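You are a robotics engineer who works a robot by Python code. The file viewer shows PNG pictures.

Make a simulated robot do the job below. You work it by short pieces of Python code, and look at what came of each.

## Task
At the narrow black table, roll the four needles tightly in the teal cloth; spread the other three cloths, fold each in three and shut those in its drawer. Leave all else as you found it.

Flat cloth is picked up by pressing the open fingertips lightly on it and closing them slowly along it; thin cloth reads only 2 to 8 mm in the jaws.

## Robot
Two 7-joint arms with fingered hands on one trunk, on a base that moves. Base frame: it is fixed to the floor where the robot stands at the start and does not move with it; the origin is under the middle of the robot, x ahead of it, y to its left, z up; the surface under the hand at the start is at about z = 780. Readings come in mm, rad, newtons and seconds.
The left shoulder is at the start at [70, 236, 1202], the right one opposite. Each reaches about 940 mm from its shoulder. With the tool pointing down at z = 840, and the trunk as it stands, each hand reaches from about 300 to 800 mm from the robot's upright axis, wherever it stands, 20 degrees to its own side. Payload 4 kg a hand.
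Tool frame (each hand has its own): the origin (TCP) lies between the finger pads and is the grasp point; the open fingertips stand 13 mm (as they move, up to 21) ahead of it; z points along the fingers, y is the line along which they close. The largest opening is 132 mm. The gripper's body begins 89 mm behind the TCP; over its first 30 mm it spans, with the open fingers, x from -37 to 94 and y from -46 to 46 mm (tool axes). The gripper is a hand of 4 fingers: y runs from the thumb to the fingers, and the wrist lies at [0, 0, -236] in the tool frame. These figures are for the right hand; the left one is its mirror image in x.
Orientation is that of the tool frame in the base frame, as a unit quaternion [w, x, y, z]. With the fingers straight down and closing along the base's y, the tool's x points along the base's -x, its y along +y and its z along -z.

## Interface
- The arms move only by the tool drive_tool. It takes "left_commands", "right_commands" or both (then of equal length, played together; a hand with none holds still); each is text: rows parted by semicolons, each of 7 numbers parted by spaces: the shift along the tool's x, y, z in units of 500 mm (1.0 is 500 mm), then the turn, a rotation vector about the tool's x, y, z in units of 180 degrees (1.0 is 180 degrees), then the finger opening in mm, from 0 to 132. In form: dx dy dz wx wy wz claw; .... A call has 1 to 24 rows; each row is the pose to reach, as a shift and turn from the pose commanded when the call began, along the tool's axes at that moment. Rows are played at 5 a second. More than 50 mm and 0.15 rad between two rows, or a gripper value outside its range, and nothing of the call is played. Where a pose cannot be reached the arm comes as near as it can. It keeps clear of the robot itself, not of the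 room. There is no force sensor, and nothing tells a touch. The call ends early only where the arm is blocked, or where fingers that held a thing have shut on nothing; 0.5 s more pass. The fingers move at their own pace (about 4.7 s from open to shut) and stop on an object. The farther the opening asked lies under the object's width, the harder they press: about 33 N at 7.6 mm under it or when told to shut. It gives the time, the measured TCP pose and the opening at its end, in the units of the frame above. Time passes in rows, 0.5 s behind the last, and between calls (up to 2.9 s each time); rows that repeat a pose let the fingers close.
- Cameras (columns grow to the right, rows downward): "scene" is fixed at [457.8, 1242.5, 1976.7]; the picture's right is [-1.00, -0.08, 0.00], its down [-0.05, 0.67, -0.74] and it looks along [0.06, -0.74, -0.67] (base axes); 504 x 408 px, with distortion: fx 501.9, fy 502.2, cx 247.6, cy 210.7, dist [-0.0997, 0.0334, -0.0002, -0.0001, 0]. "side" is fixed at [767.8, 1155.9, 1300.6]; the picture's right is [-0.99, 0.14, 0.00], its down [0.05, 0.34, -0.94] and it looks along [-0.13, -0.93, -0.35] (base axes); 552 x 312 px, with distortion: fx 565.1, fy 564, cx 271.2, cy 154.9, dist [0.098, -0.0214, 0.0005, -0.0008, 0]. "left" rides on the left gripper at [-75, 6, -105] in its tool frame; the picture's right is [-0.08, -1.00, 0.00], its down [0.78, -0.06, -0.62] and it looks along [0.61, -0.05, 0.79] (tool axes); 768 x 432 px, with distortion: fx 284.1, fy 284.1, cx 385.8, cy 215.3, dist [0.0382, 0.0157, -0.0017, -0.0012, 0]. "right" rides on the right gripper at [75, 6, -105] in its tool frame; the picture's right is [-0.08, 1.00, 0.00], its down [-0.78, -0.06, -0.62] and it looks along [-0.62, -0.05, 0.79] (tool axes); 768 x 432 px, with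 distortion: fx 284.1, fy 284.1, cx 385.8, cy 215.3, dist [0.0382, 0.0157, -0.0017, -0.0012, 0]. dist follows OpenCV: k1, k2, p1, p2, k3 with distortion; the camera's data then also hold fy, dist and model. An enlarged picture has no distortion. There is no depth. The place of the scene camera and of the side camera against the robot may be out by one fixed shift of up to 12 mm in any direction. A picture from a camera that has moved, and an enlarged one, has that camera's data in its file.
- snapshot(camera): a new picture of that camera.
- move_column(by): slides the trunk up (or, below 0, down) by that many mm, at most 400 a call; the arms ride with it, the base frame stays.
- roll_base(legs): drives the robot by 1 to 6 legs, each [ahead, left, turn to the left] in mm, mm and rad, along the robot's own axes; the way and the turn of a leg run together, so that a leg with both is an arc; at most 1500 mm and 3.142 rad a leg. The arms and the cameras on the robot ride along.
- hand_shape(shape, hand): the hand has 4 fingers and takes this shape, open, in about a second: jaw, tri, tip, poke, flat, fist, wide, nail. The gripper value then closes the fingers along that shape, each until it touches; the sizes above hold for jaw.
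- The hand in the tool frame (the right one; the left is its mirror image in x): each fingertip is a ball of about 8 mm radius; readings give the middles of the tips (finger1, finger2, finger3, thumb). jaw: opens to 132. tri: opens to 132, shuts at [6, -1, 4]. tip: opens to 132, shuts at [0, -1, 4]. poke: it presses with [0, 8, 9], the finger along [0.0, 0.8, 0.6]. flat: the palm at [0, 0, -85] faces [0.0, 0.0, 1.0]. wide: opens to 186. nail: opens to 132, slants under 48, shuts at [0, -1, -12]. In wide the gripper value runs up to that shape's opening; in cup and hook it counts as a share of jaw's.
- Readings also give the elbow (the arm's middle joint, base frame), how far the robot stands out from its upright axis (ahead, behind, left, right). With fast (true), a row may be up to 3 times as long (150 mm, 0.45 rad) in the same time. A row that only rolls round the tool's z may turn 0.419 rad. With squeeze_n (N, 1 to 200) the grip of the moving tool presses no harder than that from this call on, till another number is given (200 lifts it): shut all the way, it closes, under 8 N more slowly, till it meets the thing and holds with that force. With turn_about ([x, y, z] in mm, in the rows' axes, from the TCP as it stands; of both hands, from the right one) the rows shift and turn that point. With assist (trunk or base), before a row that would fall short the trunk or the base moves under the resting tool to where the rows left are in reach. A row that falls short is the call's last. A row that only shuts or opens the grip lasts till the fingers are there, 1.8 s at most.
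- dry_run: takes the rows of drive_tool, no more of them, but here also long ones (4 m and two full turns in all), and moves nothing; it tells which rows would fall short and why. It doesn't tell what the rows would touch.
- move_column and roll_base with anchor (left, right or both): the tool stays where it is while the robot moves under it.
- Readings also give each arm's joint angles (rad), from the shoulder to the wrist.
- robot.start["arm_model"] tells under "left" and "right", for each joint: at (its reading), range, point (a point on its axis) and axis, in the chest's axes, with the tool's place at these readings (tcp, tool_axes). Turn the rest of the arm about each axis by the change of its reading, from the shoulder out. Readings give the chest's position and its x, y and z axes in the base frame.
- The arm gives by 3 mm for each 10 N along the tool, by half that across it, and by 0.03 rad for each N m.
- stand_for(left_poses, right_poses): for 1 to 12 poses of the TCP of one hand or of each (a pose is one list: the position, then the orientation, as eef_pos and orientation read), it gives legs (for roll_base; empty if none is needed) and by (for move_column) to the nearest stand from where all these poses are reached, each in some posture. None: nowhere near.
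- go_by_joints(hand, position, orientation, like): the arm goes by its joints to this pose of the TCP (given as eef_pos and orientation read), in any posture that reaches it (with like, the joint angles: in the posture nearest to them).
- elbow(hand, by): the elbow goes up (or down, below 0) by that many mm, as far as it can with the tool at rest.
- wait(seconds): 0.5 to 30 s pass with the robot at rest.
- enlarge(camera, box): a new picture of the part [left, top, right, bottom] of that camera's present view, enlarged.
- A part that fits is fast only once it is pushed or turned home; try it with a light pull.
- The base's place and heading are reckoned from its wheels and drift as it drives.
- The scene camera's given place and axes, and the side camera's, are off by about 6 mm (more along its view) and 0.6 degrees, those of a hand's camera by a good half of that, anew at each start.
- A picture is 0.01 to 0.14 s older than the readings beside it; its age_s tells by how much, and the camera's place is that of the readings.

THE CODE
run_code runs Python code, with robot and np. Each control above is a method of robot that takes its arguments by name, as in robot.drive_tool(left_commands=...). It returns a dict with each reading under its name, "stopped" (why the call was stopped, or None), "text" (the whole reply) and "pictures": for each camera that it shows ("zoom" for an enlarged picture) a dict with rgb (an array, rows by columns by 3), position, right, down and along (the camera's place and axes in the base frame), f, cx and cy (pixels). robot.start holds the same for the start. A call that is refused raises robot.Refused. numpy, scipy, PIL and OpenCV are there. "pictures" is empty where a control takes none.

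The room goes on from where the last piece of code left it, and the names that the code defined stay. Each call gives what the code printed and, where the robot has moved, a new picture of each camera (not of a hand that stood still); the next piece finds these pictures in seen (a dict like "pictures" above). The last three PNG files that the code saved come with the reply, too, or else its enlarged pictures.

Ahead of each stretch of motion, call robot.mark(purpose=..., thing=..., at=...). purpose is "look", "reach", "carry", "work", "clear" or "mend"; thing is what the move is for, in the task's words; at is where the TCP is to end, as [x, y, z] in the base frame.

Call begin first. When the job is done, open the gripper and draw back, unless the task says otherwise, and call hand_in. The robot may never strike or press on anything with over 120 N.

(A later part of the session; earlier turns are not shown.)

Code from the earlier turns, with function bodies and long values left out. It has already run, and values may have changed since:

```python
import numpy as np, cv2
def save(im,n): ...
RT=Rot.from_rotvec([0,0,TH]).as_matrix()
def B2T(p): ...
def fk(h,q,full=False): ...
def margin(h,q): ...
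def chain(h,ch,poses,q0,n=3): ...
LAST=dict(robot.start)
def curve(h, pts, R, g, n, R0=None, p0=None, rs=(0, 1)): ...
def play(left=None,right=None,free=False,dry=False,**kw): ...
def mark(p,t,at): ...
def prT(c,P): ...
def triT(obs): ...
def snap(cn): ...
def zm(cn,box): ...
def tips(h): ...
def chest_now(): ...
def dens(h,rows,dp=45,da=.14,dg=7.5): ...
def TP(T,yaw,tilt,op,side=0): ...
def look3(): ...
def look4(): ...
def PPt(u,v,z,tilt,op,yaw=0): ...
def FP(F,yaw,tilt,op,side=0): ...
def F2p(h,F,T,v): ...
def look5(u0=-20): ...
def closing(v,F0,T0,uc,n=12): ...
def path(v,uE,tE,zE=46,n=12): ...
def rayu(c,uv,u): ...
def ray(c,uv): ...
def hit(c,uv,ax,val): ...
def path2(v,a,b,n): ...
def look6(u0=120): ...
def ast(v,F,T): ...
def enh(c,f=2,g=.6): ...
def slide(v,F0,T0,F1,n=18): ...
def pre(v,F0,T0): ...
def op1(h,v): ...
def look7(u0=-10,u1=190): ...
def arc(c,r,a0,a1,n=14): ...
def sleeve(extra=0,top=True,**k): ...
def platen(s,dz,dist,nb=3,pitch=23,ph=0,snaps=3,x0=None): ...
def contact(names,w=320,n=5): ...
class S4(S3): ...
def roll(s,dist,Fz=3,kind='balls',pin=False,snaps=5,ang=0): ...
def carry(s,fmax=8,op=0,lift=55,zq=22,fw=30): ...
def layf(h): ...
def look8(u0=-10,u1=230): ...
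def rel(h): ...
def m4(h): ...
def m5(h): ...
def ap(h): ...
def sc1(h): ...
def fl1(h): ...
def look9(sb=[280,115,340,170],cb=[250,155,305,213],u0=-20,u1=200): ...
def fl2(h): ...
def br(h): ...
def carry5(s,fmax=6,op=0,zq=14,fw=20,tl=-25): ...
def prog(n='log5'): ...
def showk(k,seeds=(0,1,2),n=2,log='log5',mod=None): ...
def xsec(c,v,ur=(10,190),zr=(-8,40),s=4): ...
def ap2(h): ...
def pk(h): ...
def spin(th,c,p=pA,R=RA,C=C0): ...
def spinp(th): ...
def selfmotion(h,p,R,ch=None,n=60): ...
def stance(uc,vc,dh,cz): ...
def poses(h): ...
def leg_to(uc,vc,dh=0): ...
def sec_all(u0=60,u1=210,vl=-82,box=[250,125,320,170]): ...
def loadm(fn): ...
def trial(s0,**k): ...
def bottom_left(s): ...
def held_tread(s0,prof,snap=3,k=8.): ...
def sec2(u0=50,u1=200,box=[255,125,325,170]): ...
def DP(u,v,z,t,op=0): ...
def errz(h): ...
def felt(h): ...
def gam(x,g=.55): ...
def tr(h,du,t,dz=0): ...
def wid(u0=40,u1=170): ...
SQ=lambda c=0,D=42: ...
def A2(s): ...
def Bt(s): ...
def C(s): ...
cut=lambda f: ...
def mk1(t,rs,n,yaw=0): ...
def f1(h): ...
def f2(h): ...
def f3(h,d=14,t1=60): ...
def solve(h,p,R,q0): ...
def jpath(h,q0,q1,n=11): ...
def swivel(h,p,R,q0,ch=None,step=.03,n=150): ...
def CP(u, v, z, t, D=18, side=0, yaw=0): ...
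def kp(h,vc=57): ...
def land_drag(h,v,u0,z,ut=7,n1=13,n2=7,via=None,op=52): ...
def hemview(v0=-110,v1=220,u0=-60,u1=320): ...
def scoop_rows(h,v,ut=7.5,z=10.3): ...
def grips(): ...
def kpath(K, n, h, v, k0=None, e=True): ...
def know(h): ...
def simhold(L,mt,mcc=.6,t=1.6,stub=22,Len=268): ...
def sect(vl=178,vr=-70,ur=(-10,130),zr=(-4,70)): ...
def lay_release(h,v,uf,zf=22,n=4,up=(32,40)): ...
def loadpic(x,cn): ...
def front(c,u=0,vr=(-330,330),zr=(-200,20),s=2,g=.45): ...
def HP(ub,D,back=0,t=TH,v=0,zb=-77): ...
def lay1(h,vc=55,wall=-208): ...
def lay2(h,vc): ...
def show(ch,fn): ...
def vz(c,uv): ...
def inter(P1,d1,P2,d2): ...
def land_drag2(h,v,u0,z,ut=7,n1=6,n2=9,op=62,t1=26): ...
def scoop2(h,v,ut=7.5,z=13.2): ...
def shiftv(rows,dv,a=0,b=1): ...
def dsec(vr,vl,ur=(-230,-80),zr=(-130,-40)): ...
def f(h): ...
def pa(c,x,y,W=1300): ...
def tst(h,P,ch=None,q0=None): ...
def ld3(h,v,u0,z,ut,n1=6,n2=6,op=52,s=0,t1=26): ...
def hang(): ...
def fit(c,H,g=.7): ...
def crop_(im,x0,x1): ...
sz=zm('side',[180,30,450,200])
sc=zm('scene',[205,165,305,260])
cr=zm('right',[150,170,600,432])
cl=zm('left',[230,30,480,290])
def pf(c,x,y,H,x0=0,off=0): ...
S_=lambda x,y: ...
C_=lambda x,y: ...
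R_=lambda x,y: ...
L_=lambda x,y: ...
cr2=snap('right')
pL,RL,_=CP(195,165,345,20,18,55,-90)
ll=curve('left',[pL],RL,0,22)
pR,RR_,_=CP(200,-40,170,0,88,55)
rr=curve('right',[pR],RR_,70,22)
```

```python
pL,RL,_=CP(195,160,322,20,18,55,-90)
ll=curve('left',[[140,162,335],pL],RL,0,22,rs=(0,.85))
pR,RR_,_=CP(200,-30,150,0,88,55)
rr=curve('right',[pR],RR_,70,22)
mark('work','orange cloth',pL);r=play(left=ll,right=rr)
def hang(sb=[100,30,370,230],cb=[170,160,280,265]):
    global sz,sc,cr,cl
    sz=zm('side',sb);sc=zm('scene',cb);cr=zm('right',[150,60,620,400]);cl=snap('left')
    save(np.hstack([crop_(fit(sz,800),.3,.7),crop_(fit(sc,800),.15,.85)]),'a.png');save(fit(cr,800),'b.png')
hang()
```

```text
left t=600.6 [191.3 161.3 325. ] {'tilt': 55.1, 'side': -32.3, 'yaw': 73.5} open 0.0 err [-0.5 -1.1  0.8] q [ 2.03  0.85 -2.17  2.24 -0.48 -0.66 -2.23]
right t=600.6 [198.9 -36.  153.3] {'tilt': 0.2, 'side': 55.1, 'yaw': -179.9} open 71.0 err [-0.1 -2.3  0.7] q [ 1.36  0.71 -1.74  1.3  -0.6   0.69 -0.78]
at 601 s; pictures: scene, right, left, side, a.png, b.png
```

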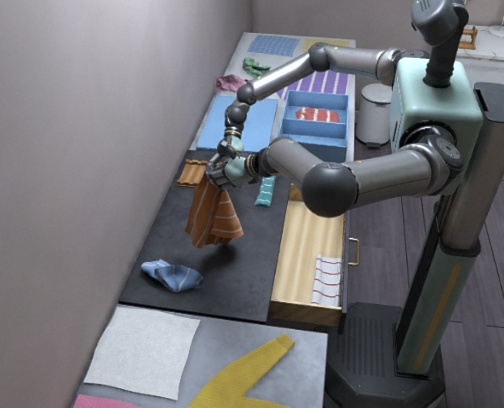

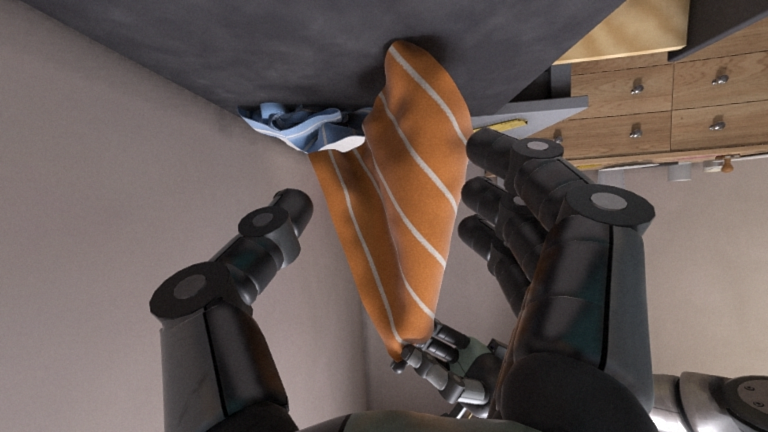

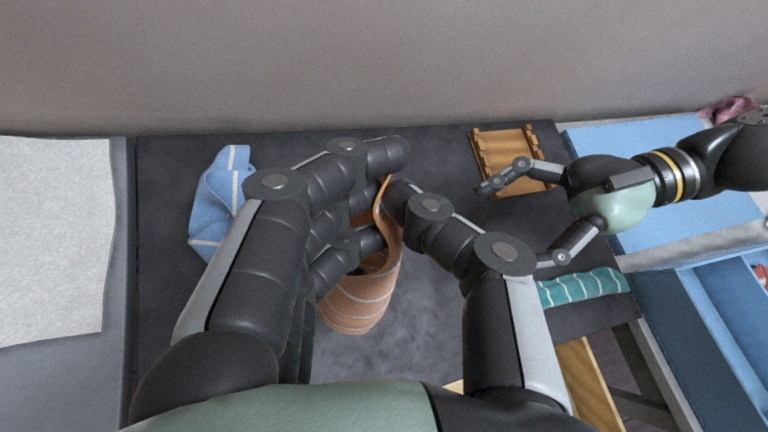

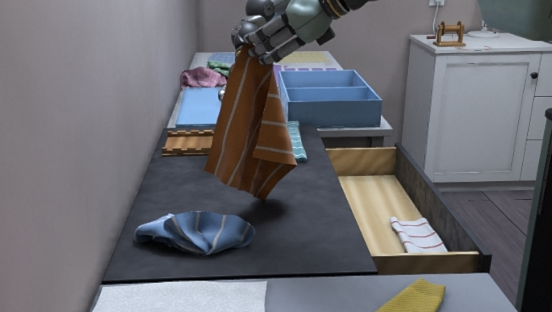

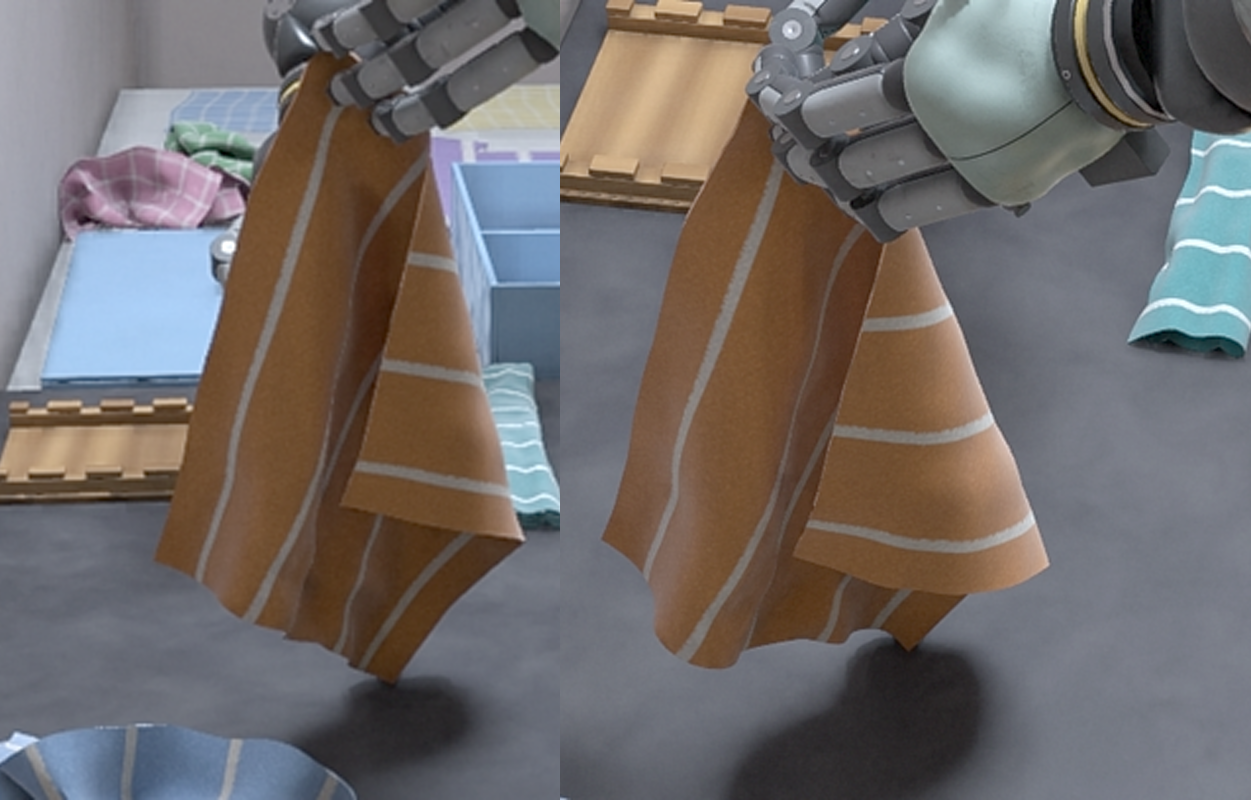

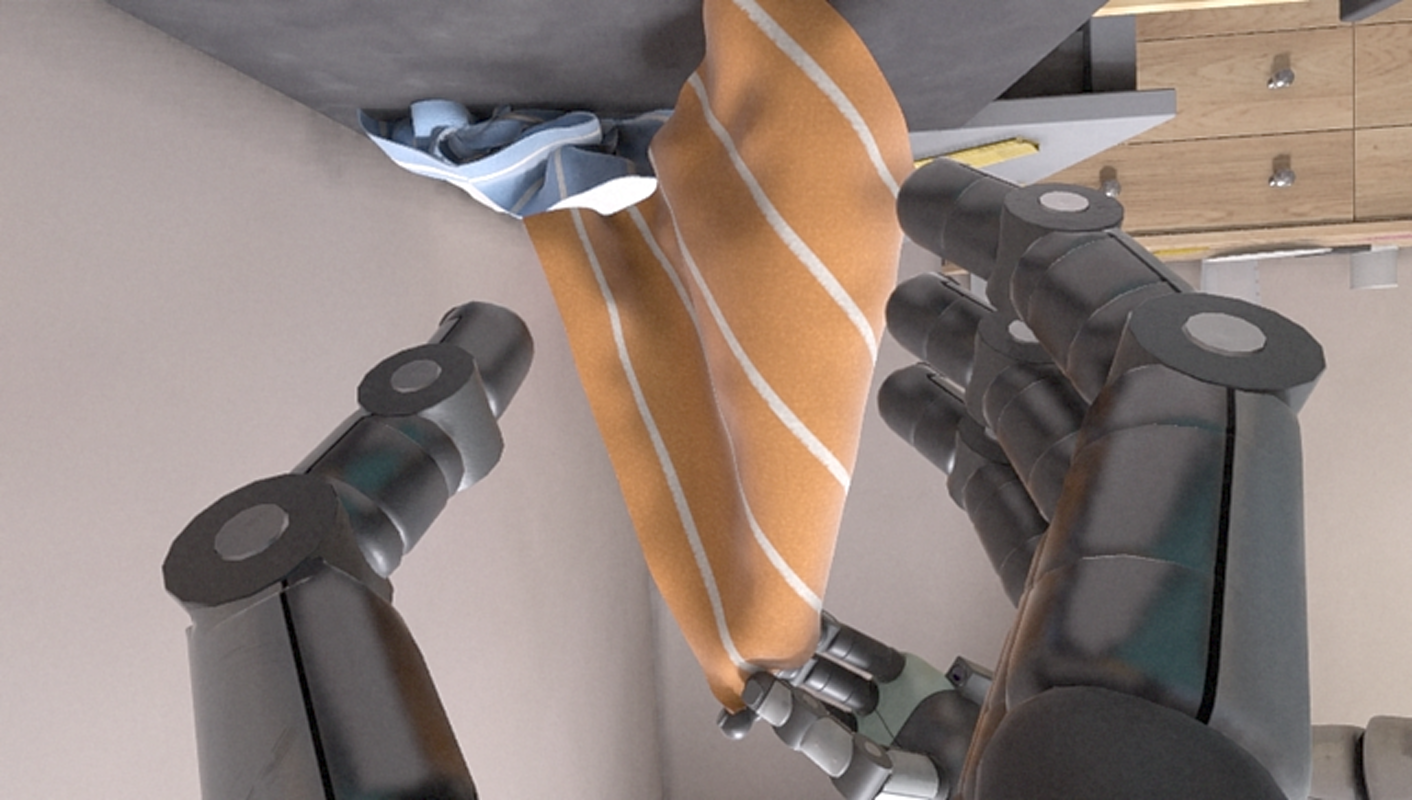

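```python
hang();save(fit(snap('right'),700),'c.png')
```

```text
at 602 s; pictures: a.png, b.png, c.png
```

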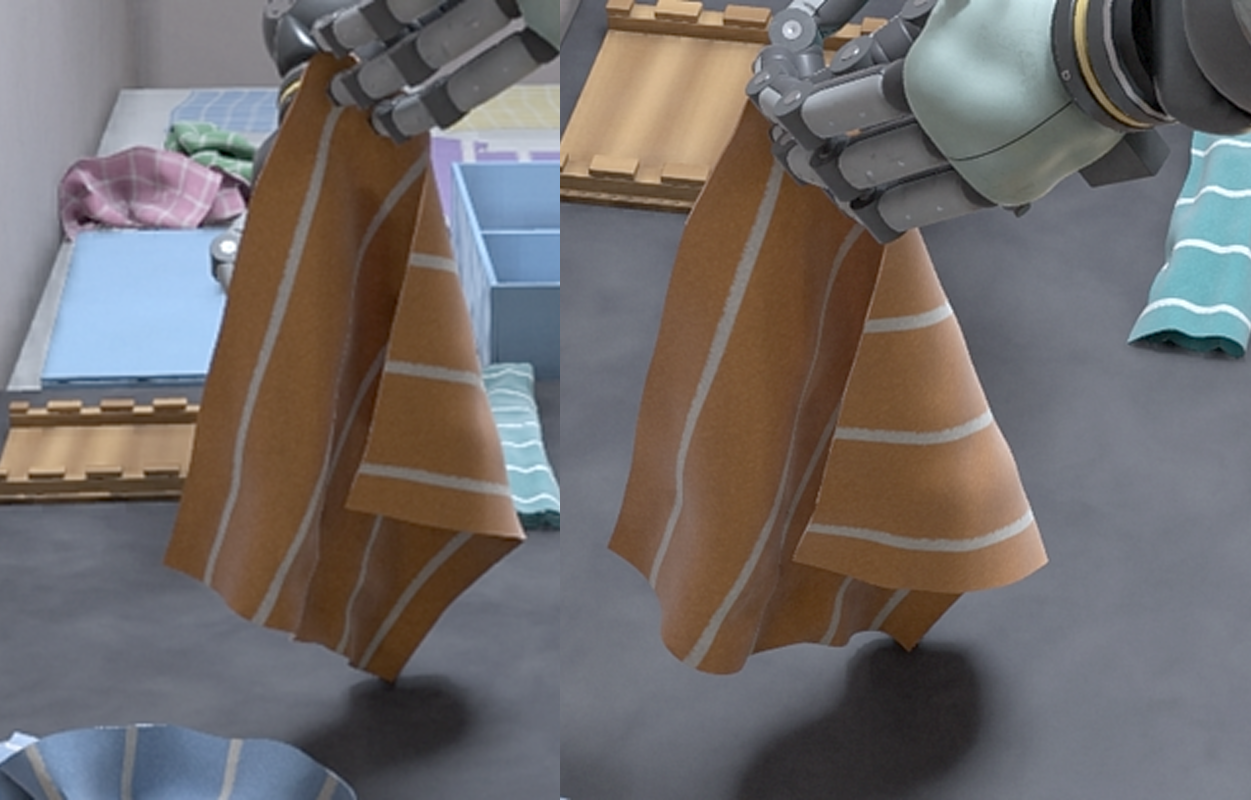

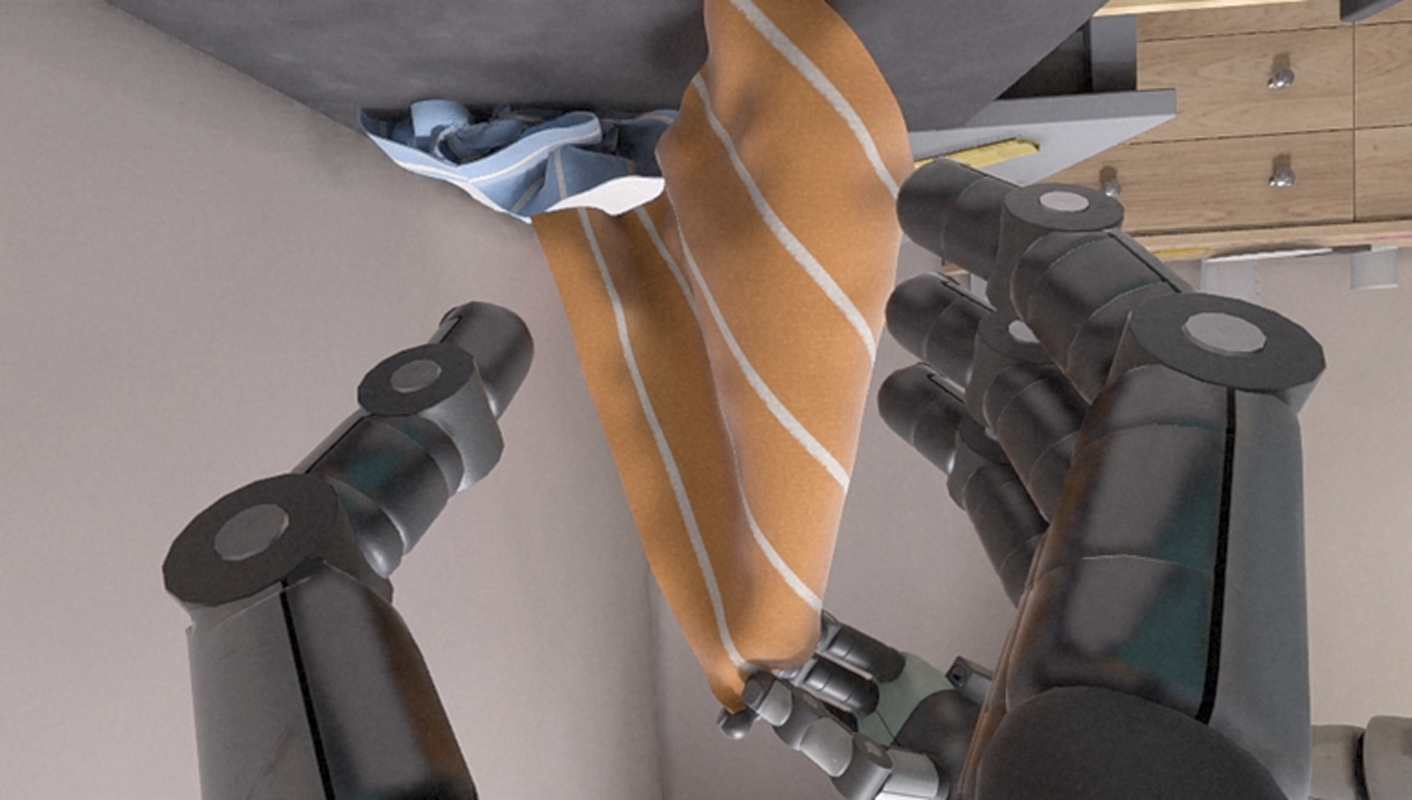

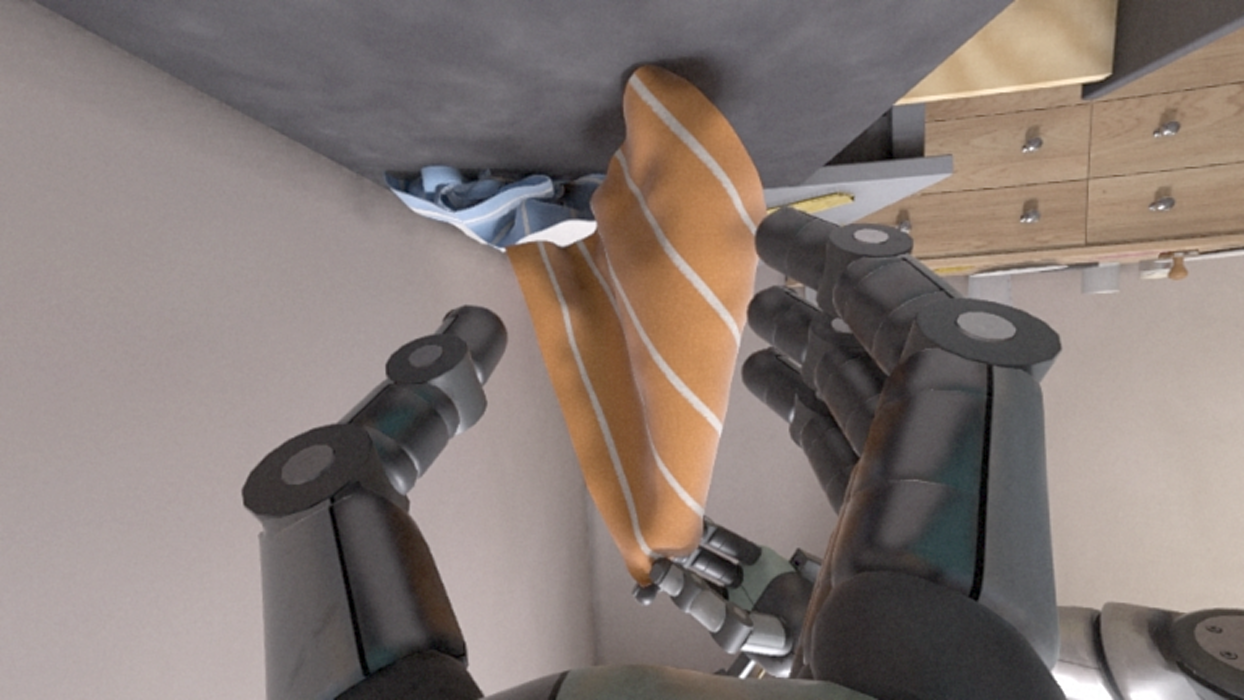

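```python
R_=lambda x,y:pf(cr,x,y,800)
for nm,ob_ in (('K2',[S_(347,508),C_(795,561)]),('str5',[S_(359,471),C_(811,529)]),('str4',[S_(386,369),C_(836,435)]),
  ('bend',[S_(525,540),C_(1047,562)]),('K3',[S_(164,563),C_(609,546),R_(533,216)]),('K3s1',[S_(208,583),C_(653,585),R_(583,210)]),('K3s2',[S_(258,624),C_(692,664),R_(640,209)]),
  ('s3',[S_(297,639),C_(745,668)]),('s4',[S_(343,653),C_(828,643),R_(699,76)]),('s5',[S_(363,669),C_(883,632)]),('K4',[S_(394,682),C_(912,651)])):
    print(nm,triT(ob_))
print(tips('left').round())
```

```text
K2 (array([201.7, 202. , 129.5]), [0.5, 0.5])
str5 (array([195.3, 200.2, 146.9]), [0.1, 0.1])
str4 (array([182.9, 197.5, 195.8]), [0.6, 0.6])
bend (array([111.4, 144.7,  88.6]), [0.1, 0.1])
K3 (array([290.6, 165.7,  89.1]), [0.8, 0.6, 0.2])
K3s1 (array([268.9, 181. ,  84.8]), [1.0, 0.3, 0.7])
K3s2 (array([244.4, 217.6,  79.4]), [1.4, 0.8, 1.2])
s3 (array([226.6, 199.9,  62.4]), [0.8, 0.8])
s4 (array([204.3, 153.1,  33.5]), [1.4, 0.5, 1.2])
s5 (array([190.9, 114.1,   5. ]), [1.2, 1.2])
K4 (array([176.1, 119.7,   0.4]), [0.0, 0.0])
[[206. 160. 343.]
 [199. 166. 320.]
 [180. 161. 305.]
 [192. 154. 325.]]
at 602 s; pictures: none, as the robot has not moved
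```

```python
q0=LAST['left_joint angles']
for P in ((200,170,335),(170,230,335),(130,200,335)):
  for yaw,t,sd_ in ((0,20,55),(0,20,80),(0,45,80),(-20,20,90),(-45,20,90),(30,20,55),(30,45,60),(-90,20,95),(-180,20,55),(-150,20,80)):
    p,R,_=CP(*P,t,18,sd_,yaw)
    if yaw<=-150: rows=[CP(*P,t,18,sd_,y) for y in np.linspace(-90,yaw,8)]
    else: rows=curve('left',[p],R,0,8)
    c=chain('left',chest_now(),[(a,b) for a,b,_ in rows],q0);q=c[-1][0];ch=chest_now();pts=fk('left',q,True)[2]
    print(P,(yaw,t,sd_),[round(float(margin('left',a)),2) if e<2 and e2<1 else -round(e+e2) for a,e,e2 in c[1::2]],q.round(2),B2T(ch[0]+ch[1]@pts[3]).round(),R[:,2].round(2))
```

```text
(200, 170, 335) (0, 20, 55) [0.21, 0.12, 0.03, -39] [ 2.14 -0.38 -2.55  1.27 -1.45  0.41 -0.45] [-63. 147. 661.] [ 0.34  0.77 -0.54]
(200, 170, 335) (0, 20, 80) [0.16, 0.02, -62, -171] [ 1.76 -0.38 -2.55  0.75 -1.45  0.09 -0.72] [-28. 146. 546.] [ 0.34  0.93 -0.16]
(200, 170, 335) (0, 45, 80) [0.23, 0.04, -29, -85] [ 2.06 -0.38 -2.55  1.57 -1.45 -0.06 -0.25] [-52. 146. 639.] [ 0.71  0.7  -0.12]
(200, 170, 335) (-20, 20, 90) [0.19, 0.02, -63, -131] [ 1.93 -0.38 -2.55  1.33 -1.45 -0.03 -0.41] [-38. 146. 598.] [ 0.64  0.77 -0.  ]
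(200, 170, 335) (-45, 20, 90) [0.25, 0.04, -37, -100] [ 2.06 -0.38 -2.55  1.84 -1.45 -0.39 -0.08] [-51. 146. 637.] [ 0.91  0.42 -0.  ]
(200, 170, 335) (30, 20, 55) [0.17, 0.06, -40, -297] [ 2.58 -0.38 -2.55  1.17 -0.65  1.51 -0.05] [-151.  147.  765.] [-0.09  0.84 -0.54]
(200, 170, 335) (30, 45, 60) [0.17, 0.04, -31, -101] [ 1.96 -0.38 -2.55  0.97 -1.45  0.37 -0.38] [-41. 146. 609.] [ 0.31  0.88 -0.35]
(200, 170, 335) (-90, 20, 95) [0.23, -25, -114, -84] [ 1.65  0.64 -2.55  2.13  1.45 -0.74 -2.98] [-52. 485. 508.] [ 0.94 -0.34  0.08]
(200, 170, 335) (-180, 20, 55) [0.35, 0.02, 0.02, 0.17] [ 1.66  0.43 -2.39  0.76  1.29  1.52 -2.12] [-18. 419. 520.] [-0.34 -0.77 -0.54]
(200, 170, 335) (-150, 20, 80) [-57, -12, -21, 0.02] [ 1.84  0.86 -2.48  1.57  0.63  0.72 -2.98] [-104.  543.  553.] [ 0.17 -0.97 -0.16]
(170, 230, 335) (0, 20, 55) [0.21, 0.12, 0.06, 0.02] [ 2.25 -0.36 -2.52  1.6  -1.45  0.34 -0.28] [-78. 153. 693.] [ 0.34  0.77 -0.54]
(170, 230, 335) (0, 20, 80) [0.16, 0.03, -36, -112] [ 2.02 -0.38 -2.55  1.3  -1.45  0.32 -0.47] [-47. 146. 627.] [ 0.34  0.93 -0.16]
(170, 230, 335) (0, 45, 80) [0.24, 0.04, -19, -69] [ 2.14 -0.38 -2.55  1.84 -1.45 -0.07 -0.07] [-62. 147. 661.] [ 0.71  0.7  -0.12]
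(170, 230, 335) (-20, 20, 90) [0.19, 0.02, -51, -115] [ 2.04 -0.38 -2.55  1.66 -1.45  0.03 -0.22] [-49. 146. 632.] [ 0.64  0.77 -0.  ]
(170, 230, 335) (-45, 20, 90) [0.22, 0.02, -75, -119] [ 2.1  -0.38 -2.55  2.07 -1.45 -0.37  0.14] [-56. 147. 648.] [ 0.91  0.42 -0.  ]
(170, 230, 335) (30, 20, 55) [0.16, 0.07, -4, -199] [ 2.26 -0.38 -2.55  1.05 -1.45  1.24 -0.61] [-82. 147. 693.] [-0.09  0.84 -0.54]
(170, 230, 335) (30, 45, 60) [0.16, 0.05, -7, -62] [ 2.12 -0.38 -2.55  1.4  -1.45  0.39 -0.14] [-60. 147. 656.] [ 0.31  0.88 -0.35]
(170, 230, 335) (-90, 20, 95) [0.2, -40, -91, -52] [ 1.55  0.96 -2.53  2.24  1.33 -0.51 -2.98] [-128.  565.  481.] [ 0.94 -0.34  0.08]
(170, 230, 335) (-180, 20, 55) [0.25, -5, -37, 0.03] [ 1.76  0.56 -2.53  0.91  1.37  1.49 -2.16] [-40. 463. 544.] [-0.34 -0.77 -0.54]
(170, 230, 335) (-150, 20, 80) [-25, -20, -19, -18] [ 1.92  1.   -2.55  1.63  0.63  0.83 -2.98] [-143.  575.  558.] [ 0.17 -0.97 -0.16]
(130, 200, 335) (0, 20, 55) [0.2, 0.12, 0.06, -9] [ 2.3  -0.38 -2.44  1.68 -1.45  0.41 -0.18] [-92. 144. 705.] [ 0.34  0.77 -0.54]
(130, 200, 335) (0, 20, 80) [0.15, 0.02, -49, -100] [ 2.09 -0.38 -2.55  1.41 -1.45  0.44 -0.38] [-56. 147. 648.] [ 0.34  0.93 -0.16]
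(130, 200, 335) (0, 45, 80) [0.21, 0.02, -43, -91] [ 2.18 -0.38 -2.52  1.91 -1.45  0.06  0.02] [-70. 146. 673.] [ 0.71  0.7  -0.12]
(130, 200, 335) (-20, 20, 90) [0.17, 0.02, -74, -124] [ 2.08 -0.38 -2.55  1.73 -1.45  0.15 -0.13] [-55. 146. 645.] [ 0.64  0.77 -0.  ]
(130, 200, 335) (-45, 20, 90) [0.2, -6, -80, -146] [ 2.11 -0.38 -2.55  2.12 -1.45 -0.19  0.25] [-58. 147. 651.] [ 0.91  0.42 -0.  ]
(130, 200, 335) (30, 20, 55) [0.16, 0.07, -15, -114] [ 2.18 -0.38 -2.55  1.08 -1.45  1.04 -0.48] [-69. 147. 673.] [-0.09  0.84 -0.54]
(130, 200, 335) (30, 45, 60) [0.16, 0.04, -22, -59] [ 2.19 -0.38 -2.55  1.51 -1.45  0.48 -0.04] [-70. 147. 675.] [ 0.31  0.88 -0.35]
(130, 200, 335) (-90, 20, 95) [0.18, -60, -54, -68] [ 1.23  0.99 -2.24  2.36  1.34 -0.48 -2.98] [-149.  568.  424.] [ 0.94 -0.34  0.08]
(130, 200, 335) (-180, 20, 55) [0.13, -4, -35, -67] [ 2.12  0.65 -2.55  1.47  0.39  1.27 -2.98] [-83. 488. 639.] [-0.34 -0.77 -0.54]
(130, 200, 335) (-150, 20, 80) [-34, -25, -21, -46] [ 2.01  1.06 -2.55  1.83  0.51  0.73 -2.98] [-162.  586.  568.] [ 0.17 -0.97 -0.16]
at 602 s; pictures: none, as the robot has not moved
```

```python
q0=LAST['left_joint angles'];qr=LAST['right_joint angles']
for P,yaw in (((110,60,328),-115),((130,60,328),-115),((130,30,328),-110),((130,60,328),-105)):
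    p,R,_=CP(*P,20,18,55,yaw);print(P,yaw);tst('left',curve('left',[p],R,0,6),q0=q0)
for P,yaw,sd_ in (((205,30,120),31,45),((215,40,120),40,45),((215,40,120),25,55)):
    p,R,_=CP(*P,0,70,sd_,yaw);print(P,yaw);c=tst('right',curve('right',[p],R,0,5),q0=qr)
def Rz(z,y):
    z=np.array(z,float);z/=np.linalg.norm(z);y=np.array(y,float);y=y-(y@z)*z;y/=np.linalg.norm(y);return np.c_[np.cross(y,z),y,z]
def CPR(c,R,D=18): return np.array(c,float)-R@np.array([0,-1,4.5]),R,max(D-18,0)
print('lay')
PR=[CPR((u,v,z),Rz(zz,(-.25,-1,0))) for u,v,z,zz in((240,60,200,(0,.4,-1)),(280,150,270,(.35,.35,-1)),(285,200,255,(.45,.35,-1)),(285,80,140,(.35,.35,-1)),(285,-40,22,(.3,.3,-1)))]
tst('right',PR,q0=c[-1][0])
for zz in ((.7,-.1,-.7),(.5,0,-.85),(.35,.15,-.9)):
    PL=[CPR((u,v,z),Rz(zz,(0,1,0))) for u,v,z in((90,80,300),(50,150,270),(50,200,255),(50,80,140),(50,-40,26))]
    tst('left',PL,q0=q0)
```

```text
(110, 60, 328) -115
left [0.26, 0.24, 0.22, 0.19, 0.18, 0.19] [ 1.51  0.91 -1.53  2.33 -0.65 -0.48 -2.61]
(130, 60, 328) -115
left [0.27, 0.26, 0.25, 0.24, 0.24, 0.25] [ 1.53  0.9  -1.55  2.26 -0.63 -0.44 -2.64]
(130, 30, 328) -110
left [0.27, 0.26, 0.25, 0.24, 0.24, 0.25] [ 1.55  0.76 -1.56  2.26 -0.71 -0.61 -2.47]
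(130, 60, 328) -105
left [0.27, 0.25, 0.23, 0.21, 0.2, 0.2] [ 1.54  0.81 -1.54  2.32 -0.77 -0.67 -2.39]
(205, 30, 120) 31
right [0.61, 0.55, 0.52, 0.53, 0.31] [ 1.48  0.09 -2.26  0.61 -0.72  1.26 -1.15]
(215, 40, 120) 40
right [0.6, 0.54, 0.52, 0.24, 0.04] [ 1.36 -0.05 -2.53  0.26 -0.01  1.58 -0.64]
(215, 40, 120) 25
right [0.63, 0.59, 0.58, 0.57, 0.37] [ 1.39  0.13 -2.19  0.54 -0.46  1.35 -0.92]
lay
right [0.46, 0.45, 0.35, 0.56, 0.7] [ 1.33  0.36 -1.82  1.04 -0.77  0.01 -2.23]
left [0.18, -30, -53, 0.11, 0.43] [ 0.97  0.07 -1.77  1.69 -1.04 -1.4  -1.9 ]
left [0.28, 0.11, 0.05, 0.24, 0.14] [ 1.3  -0.15 -1.96  1.56 -1.32 -0.79 -1.37]
left [0.26, 0.26, 0.21, 0.24, 0.11] [ 1.39 -0.3  -2.02  1.36 -1.36 -0.43 -1.38]
at 602 s; pictures: none, as the robot has not moved
```

```python
pL,RL,_=CP(122,55,324,20,18,55,-110)
ll=curve('left',[[160,110,340],pL],RL,0,16)
pR,RR_,_=CP(252,-45,172,0,80,45,33)
rr=curve('right',[pR],RR_,62,12)
r=play(left=ll,right=rr,dry=True)
if 'every row' in r['text']:
    mark('reach','orange cloth',pR);r=play(left=ll,right=rr);hang([140,20,410,220],[185,135,295,240])
```

```text
{'left': array([9.848, 0.022]), 'right': array([6.238, 0.05 ])} 16
right hand would fall short: row 14, 15, 16 (row 14: the arm is stretched; short by 3.0 mm and 0.017 rad; the last pose is in reach with the trunk moved by -50.0 mm; with assist the robot looks for a place from which the rows are in reach)
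left fingertips at the last pose, as now bent (base frame): [[580.0, 23.0, 1141.0], [577.0, 32.0, 1118.0], [557.0, 34.0, 1103.0], [565.0, 23.0, 1123.0]]
right fingertips at the last pose, as now bent (base frame): [[661.0, -120.0, 954.0], [653.0, -106.0, 970.0], [646.0, -91.0, 987.0], [732.0, -65.0, 972.0]]
at 602 s; pictures: scene, side
```

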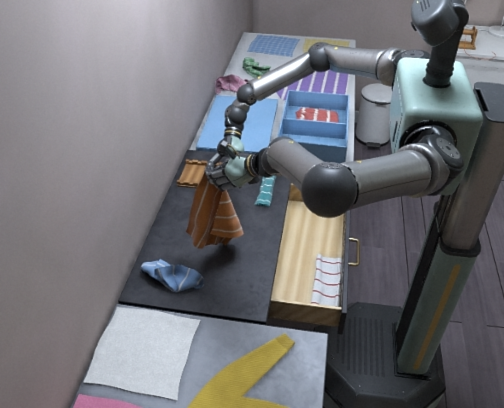

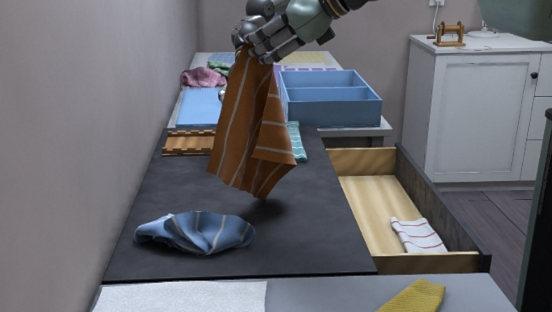

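```python
pL,RL,_=CP(112,55,324,20,18,55,-118)
ll=curve('left',[[155,110,340],pL],RL,0,16)
pR,RR_,_=CP(218,-62,168,0,80,48,25)
rr=curve('right',[pR],RR_,62,12)
r=play(left=ll,right=rr,dry=True)
if 'every row' in r['text']:
    mark('reach','orange cloth',pR);r=play(left=ll,right=rr);hang([140,20,410,220],[185,135,295,240])
```

```text
{'left': array([10.273,  0.031]), 'right': array([4.308, 0.038])} 16
every row is in reach
left fingertips at the last pose, as now bent (base frame): [[569.0, 22.0, 1141.0], [567.0, 31.0, 1118.0], [548.0, 36.0, 1103.0], [554.0, 25.0, 1123.0]]
right fingertips at the last pose, as now bent (base frame): [[621.0, -128.0, 949.0], [616.0, -114.0, 966.0], [610.0, -99.0, 983.0], [699.0, -85.0, 968.0]]
left t=605.7 [110.1  58.4 327.2] {'tilt': 43.6, 'side': -50.9, 'yaw': 45.2} open 0.0 err [-0.2 -0.3  1. ] q [ 1.98  0.83 -2.13  2.3  -0.28 -0.39 -2.59]
right t=605.7 [218.  -66.9 171.9] {'tilt': -24.9, 'side': 45.2, 'yaw': -155.3} open 62.9 err [-0.5 -1.5  0.9] q [ 1.59  0.32 -2.27  0.76 -0.67  1.31 -1.1 ]
at 606 s; pictures: scene, right, left, side, a.png, b.png
```

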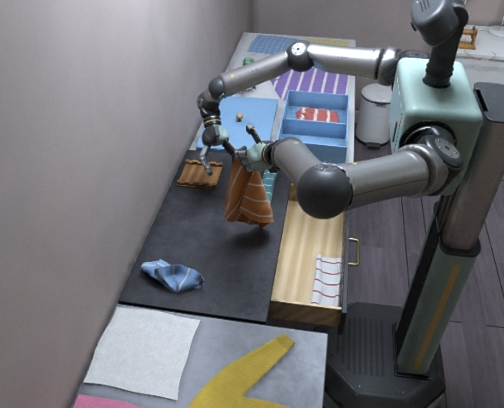

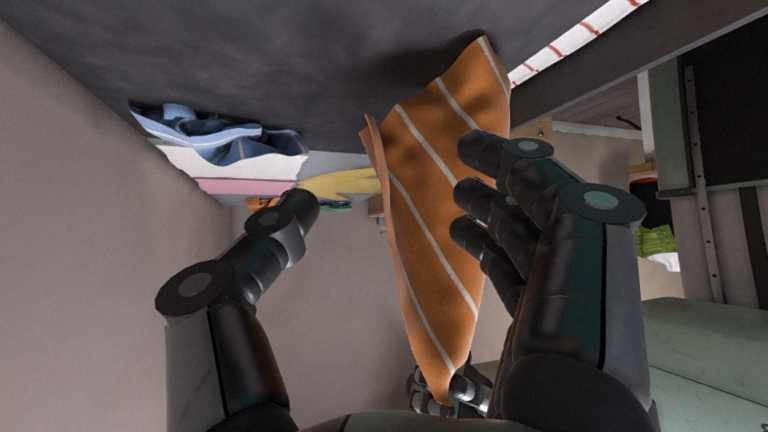

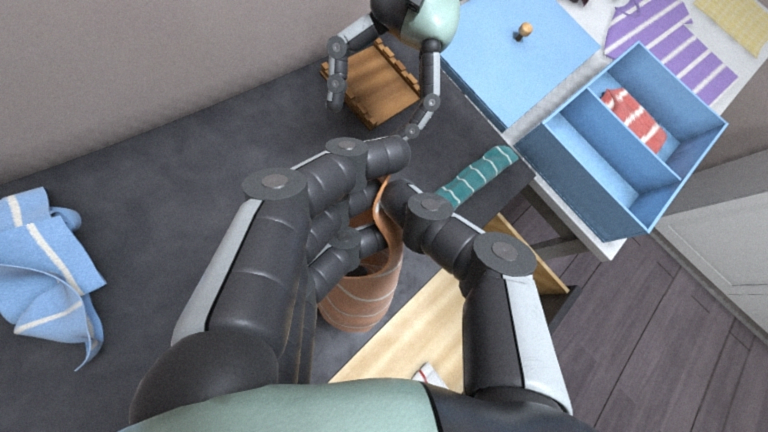

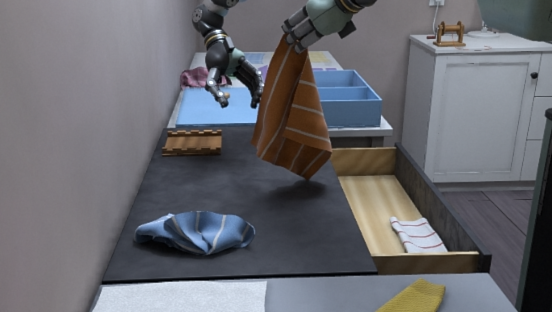

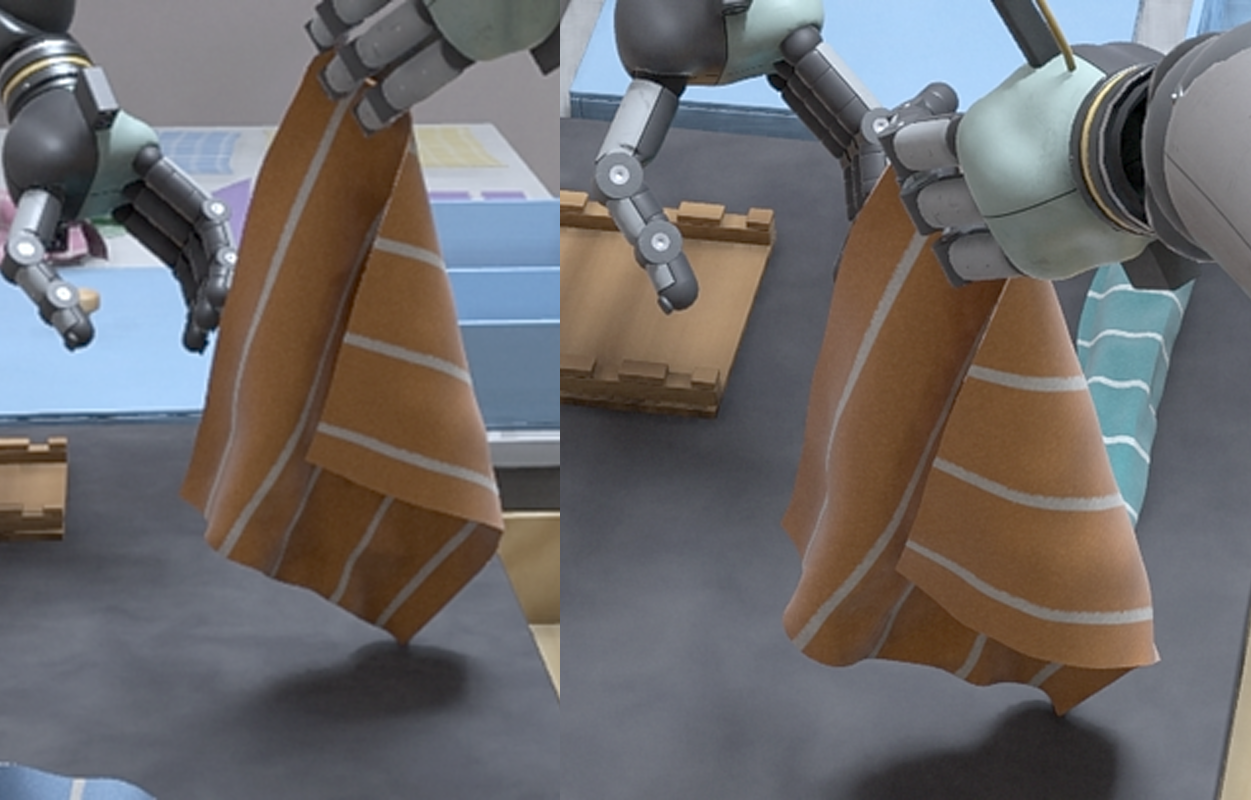

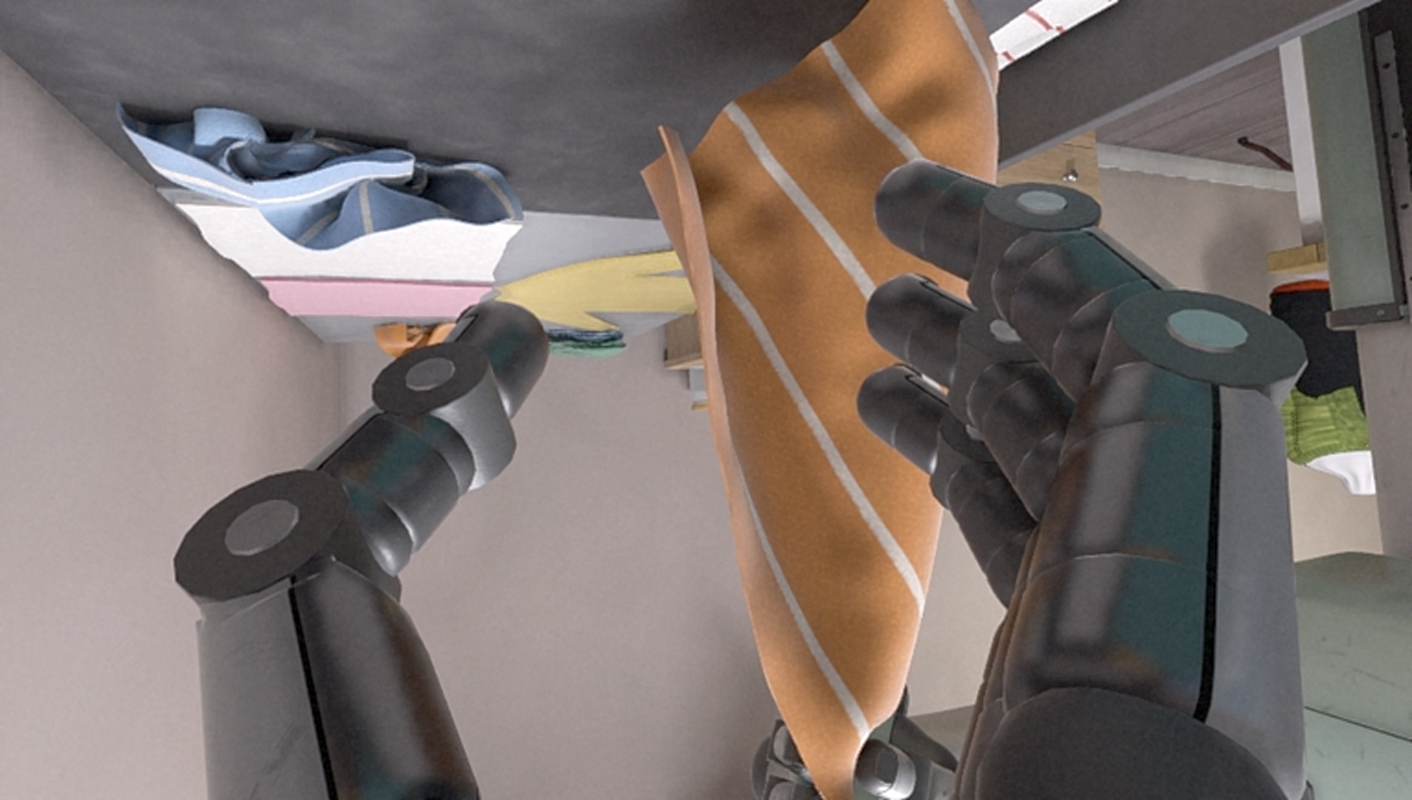

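```python
hang([140,20,410,220],[185,135,295,240])
def corner_fit(c,uv):
    return uv
```

```text
at 608 s; pictures: a.png, b.png
```

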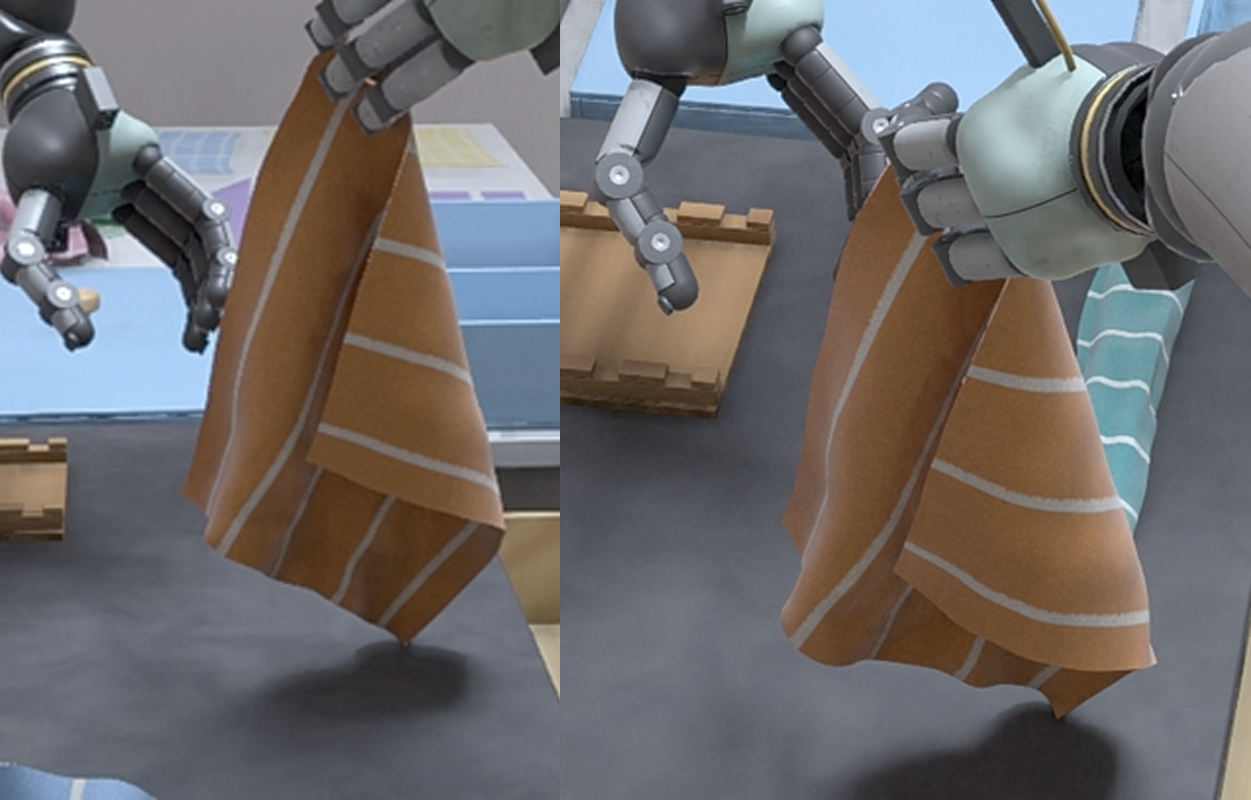

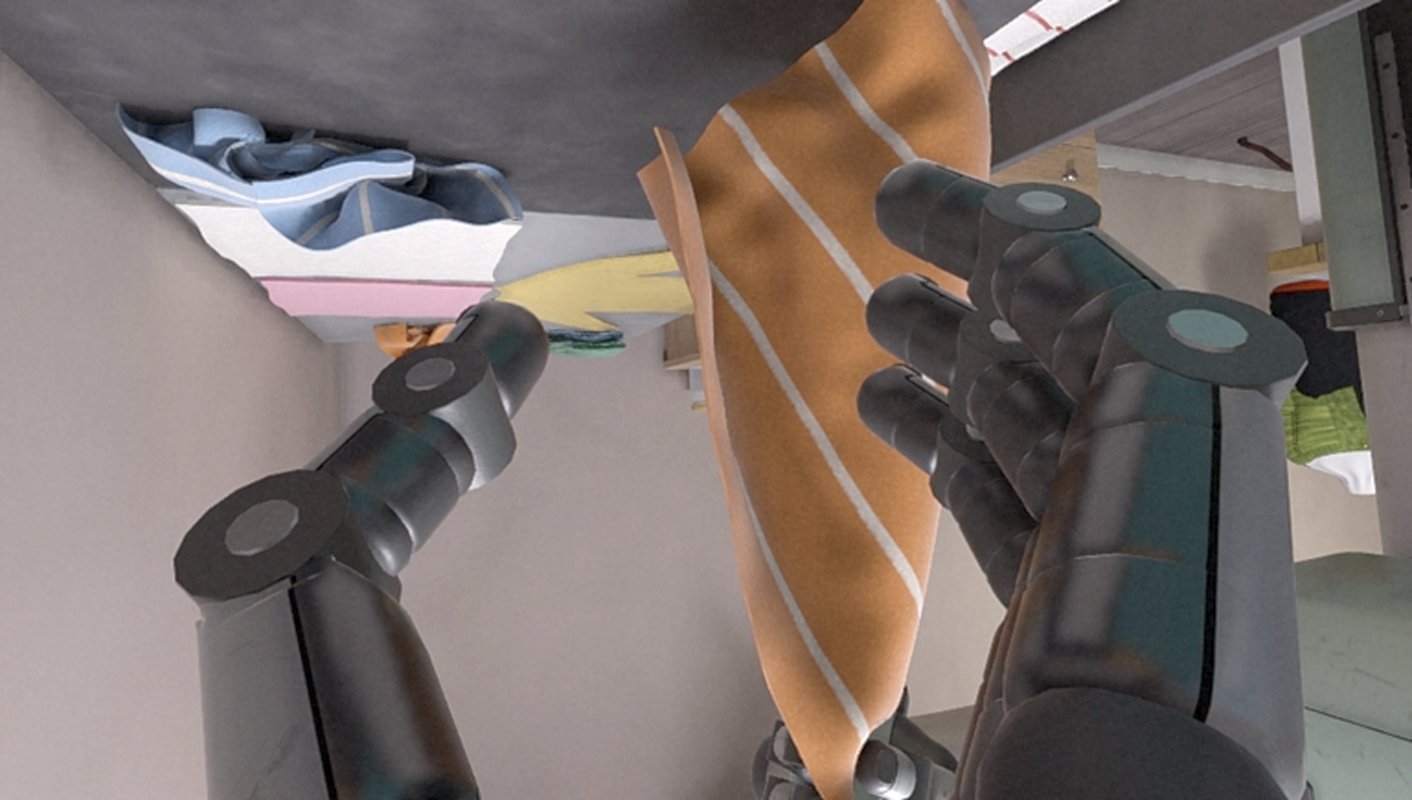

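```python
for nm,ob_ in (('K3',[S_(183,492),C_(781,521),R_(657,127)]),('s1',[S_(208,515),C_(803,565)]),('s2',[S_(222,553),C_(793,645)]),('K2',[S_(307,461),C_(895,574)]),('bulge',[S_(205,540),C_(782,615),R_(638,173)]),('K4',[S_(406,646),C_(1060,717)])):
    print(nm,triT(ob_))
# hem points: ray of the side picture against the hem curve seen by the right camera
def on_curve(obs,c2,poly):
    P,d=ray(*obs);P=B2T(P);d=d[0]@RT;ts=np.linspace(900,1500,1200);X=P+ts[:,None]*d;q=prT(c2,X)
    pl=np.array([R_(*a)[1] for a in poly]);pp=np.vstack([np.linspace(a,b,40) for a,b in zip(pl[:-1],pl[1:])])
    dd=np.linalg.norm(q[:,None]-pp[None],axis=2).min(1);i=dd.argmin();return X[i].round(1),dd[i].round(1)
poly=[(657,127),(680,200),(700,290),(715,400),(740,520),(762,660)]
for a in((196,440),(210,380),(225,310)):print(on_curve(S_(*a),cr,poly))
```

```text
K3 (array([200.8,  15.1,  91.4]), [0.4, 1.0, 0.6])
s1 (array([187.7,  36. ,  85.4]), [0.3, 0.3])
s2 (array([182.3,  82.9,  81.2]), [0.7, 0.7])
K2 (array([137.4,  86.5, 132.1]), [0.2, 0.2])
bulge (array([190.2,  70.3,  85.2]), [1.4, 1.1, 0.6])
K4 (array([75.8, 23.1, -0.5]), [0.0, 0.0])
(array([192.9,  15.1, 121.4]), np.float64(0.5))
(array([185.2,  22. , 157.5]), np.float64(0.5))
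(array([177.2,  29.1, 198. ]), np.float64(0.2))
at 608 s; pictures: none, as the robot has not moved
```

```python
pg,Rg,_=CP(186,32,113,0,18,60,21)
rr=curve('right',[pg-Rg[:,2]*45,pg],Rg,36,10,rs=(0,.6))
rr+=[(pg,Rg,g) for g in(30,24,18,12,6,0,0)]
r=play(right=rr,dry=True)
if 'every row' in r['text']:
    mark('reach','orange cloth',pg);r=play(right=rr,squeeze_n=12);hang([140,20,410,220],[185,135,295,240]);print(tips('right').round())
```

```text
{'right': array([14.067,  0.037])} 17
every row is in reach
right fingertips at the last pose, as now bent (base frame): [[598.0, -24.0, 892.0], [595.0, -13.0, 912.0], [592.0, -2.0, 932.0], [673.0, 8.0, 913.0]]
right t=614.1 [186.4  26.5 116.1] {'tilt': -31.8, 'side': 58.3, 'yaw': -159.1} open 1.6 err [-0.  -1.5  0.9] q [ 1.36  0.3  -2.    0.77 -0.6   1.2  -1.03]
[[186.  16.  94.]
 [174.  27. 113.]
 [178.  39. 134.]
 [191.  29. 116.]]
at 615 s; pictures: scene, right, side, a.png, b.png
```

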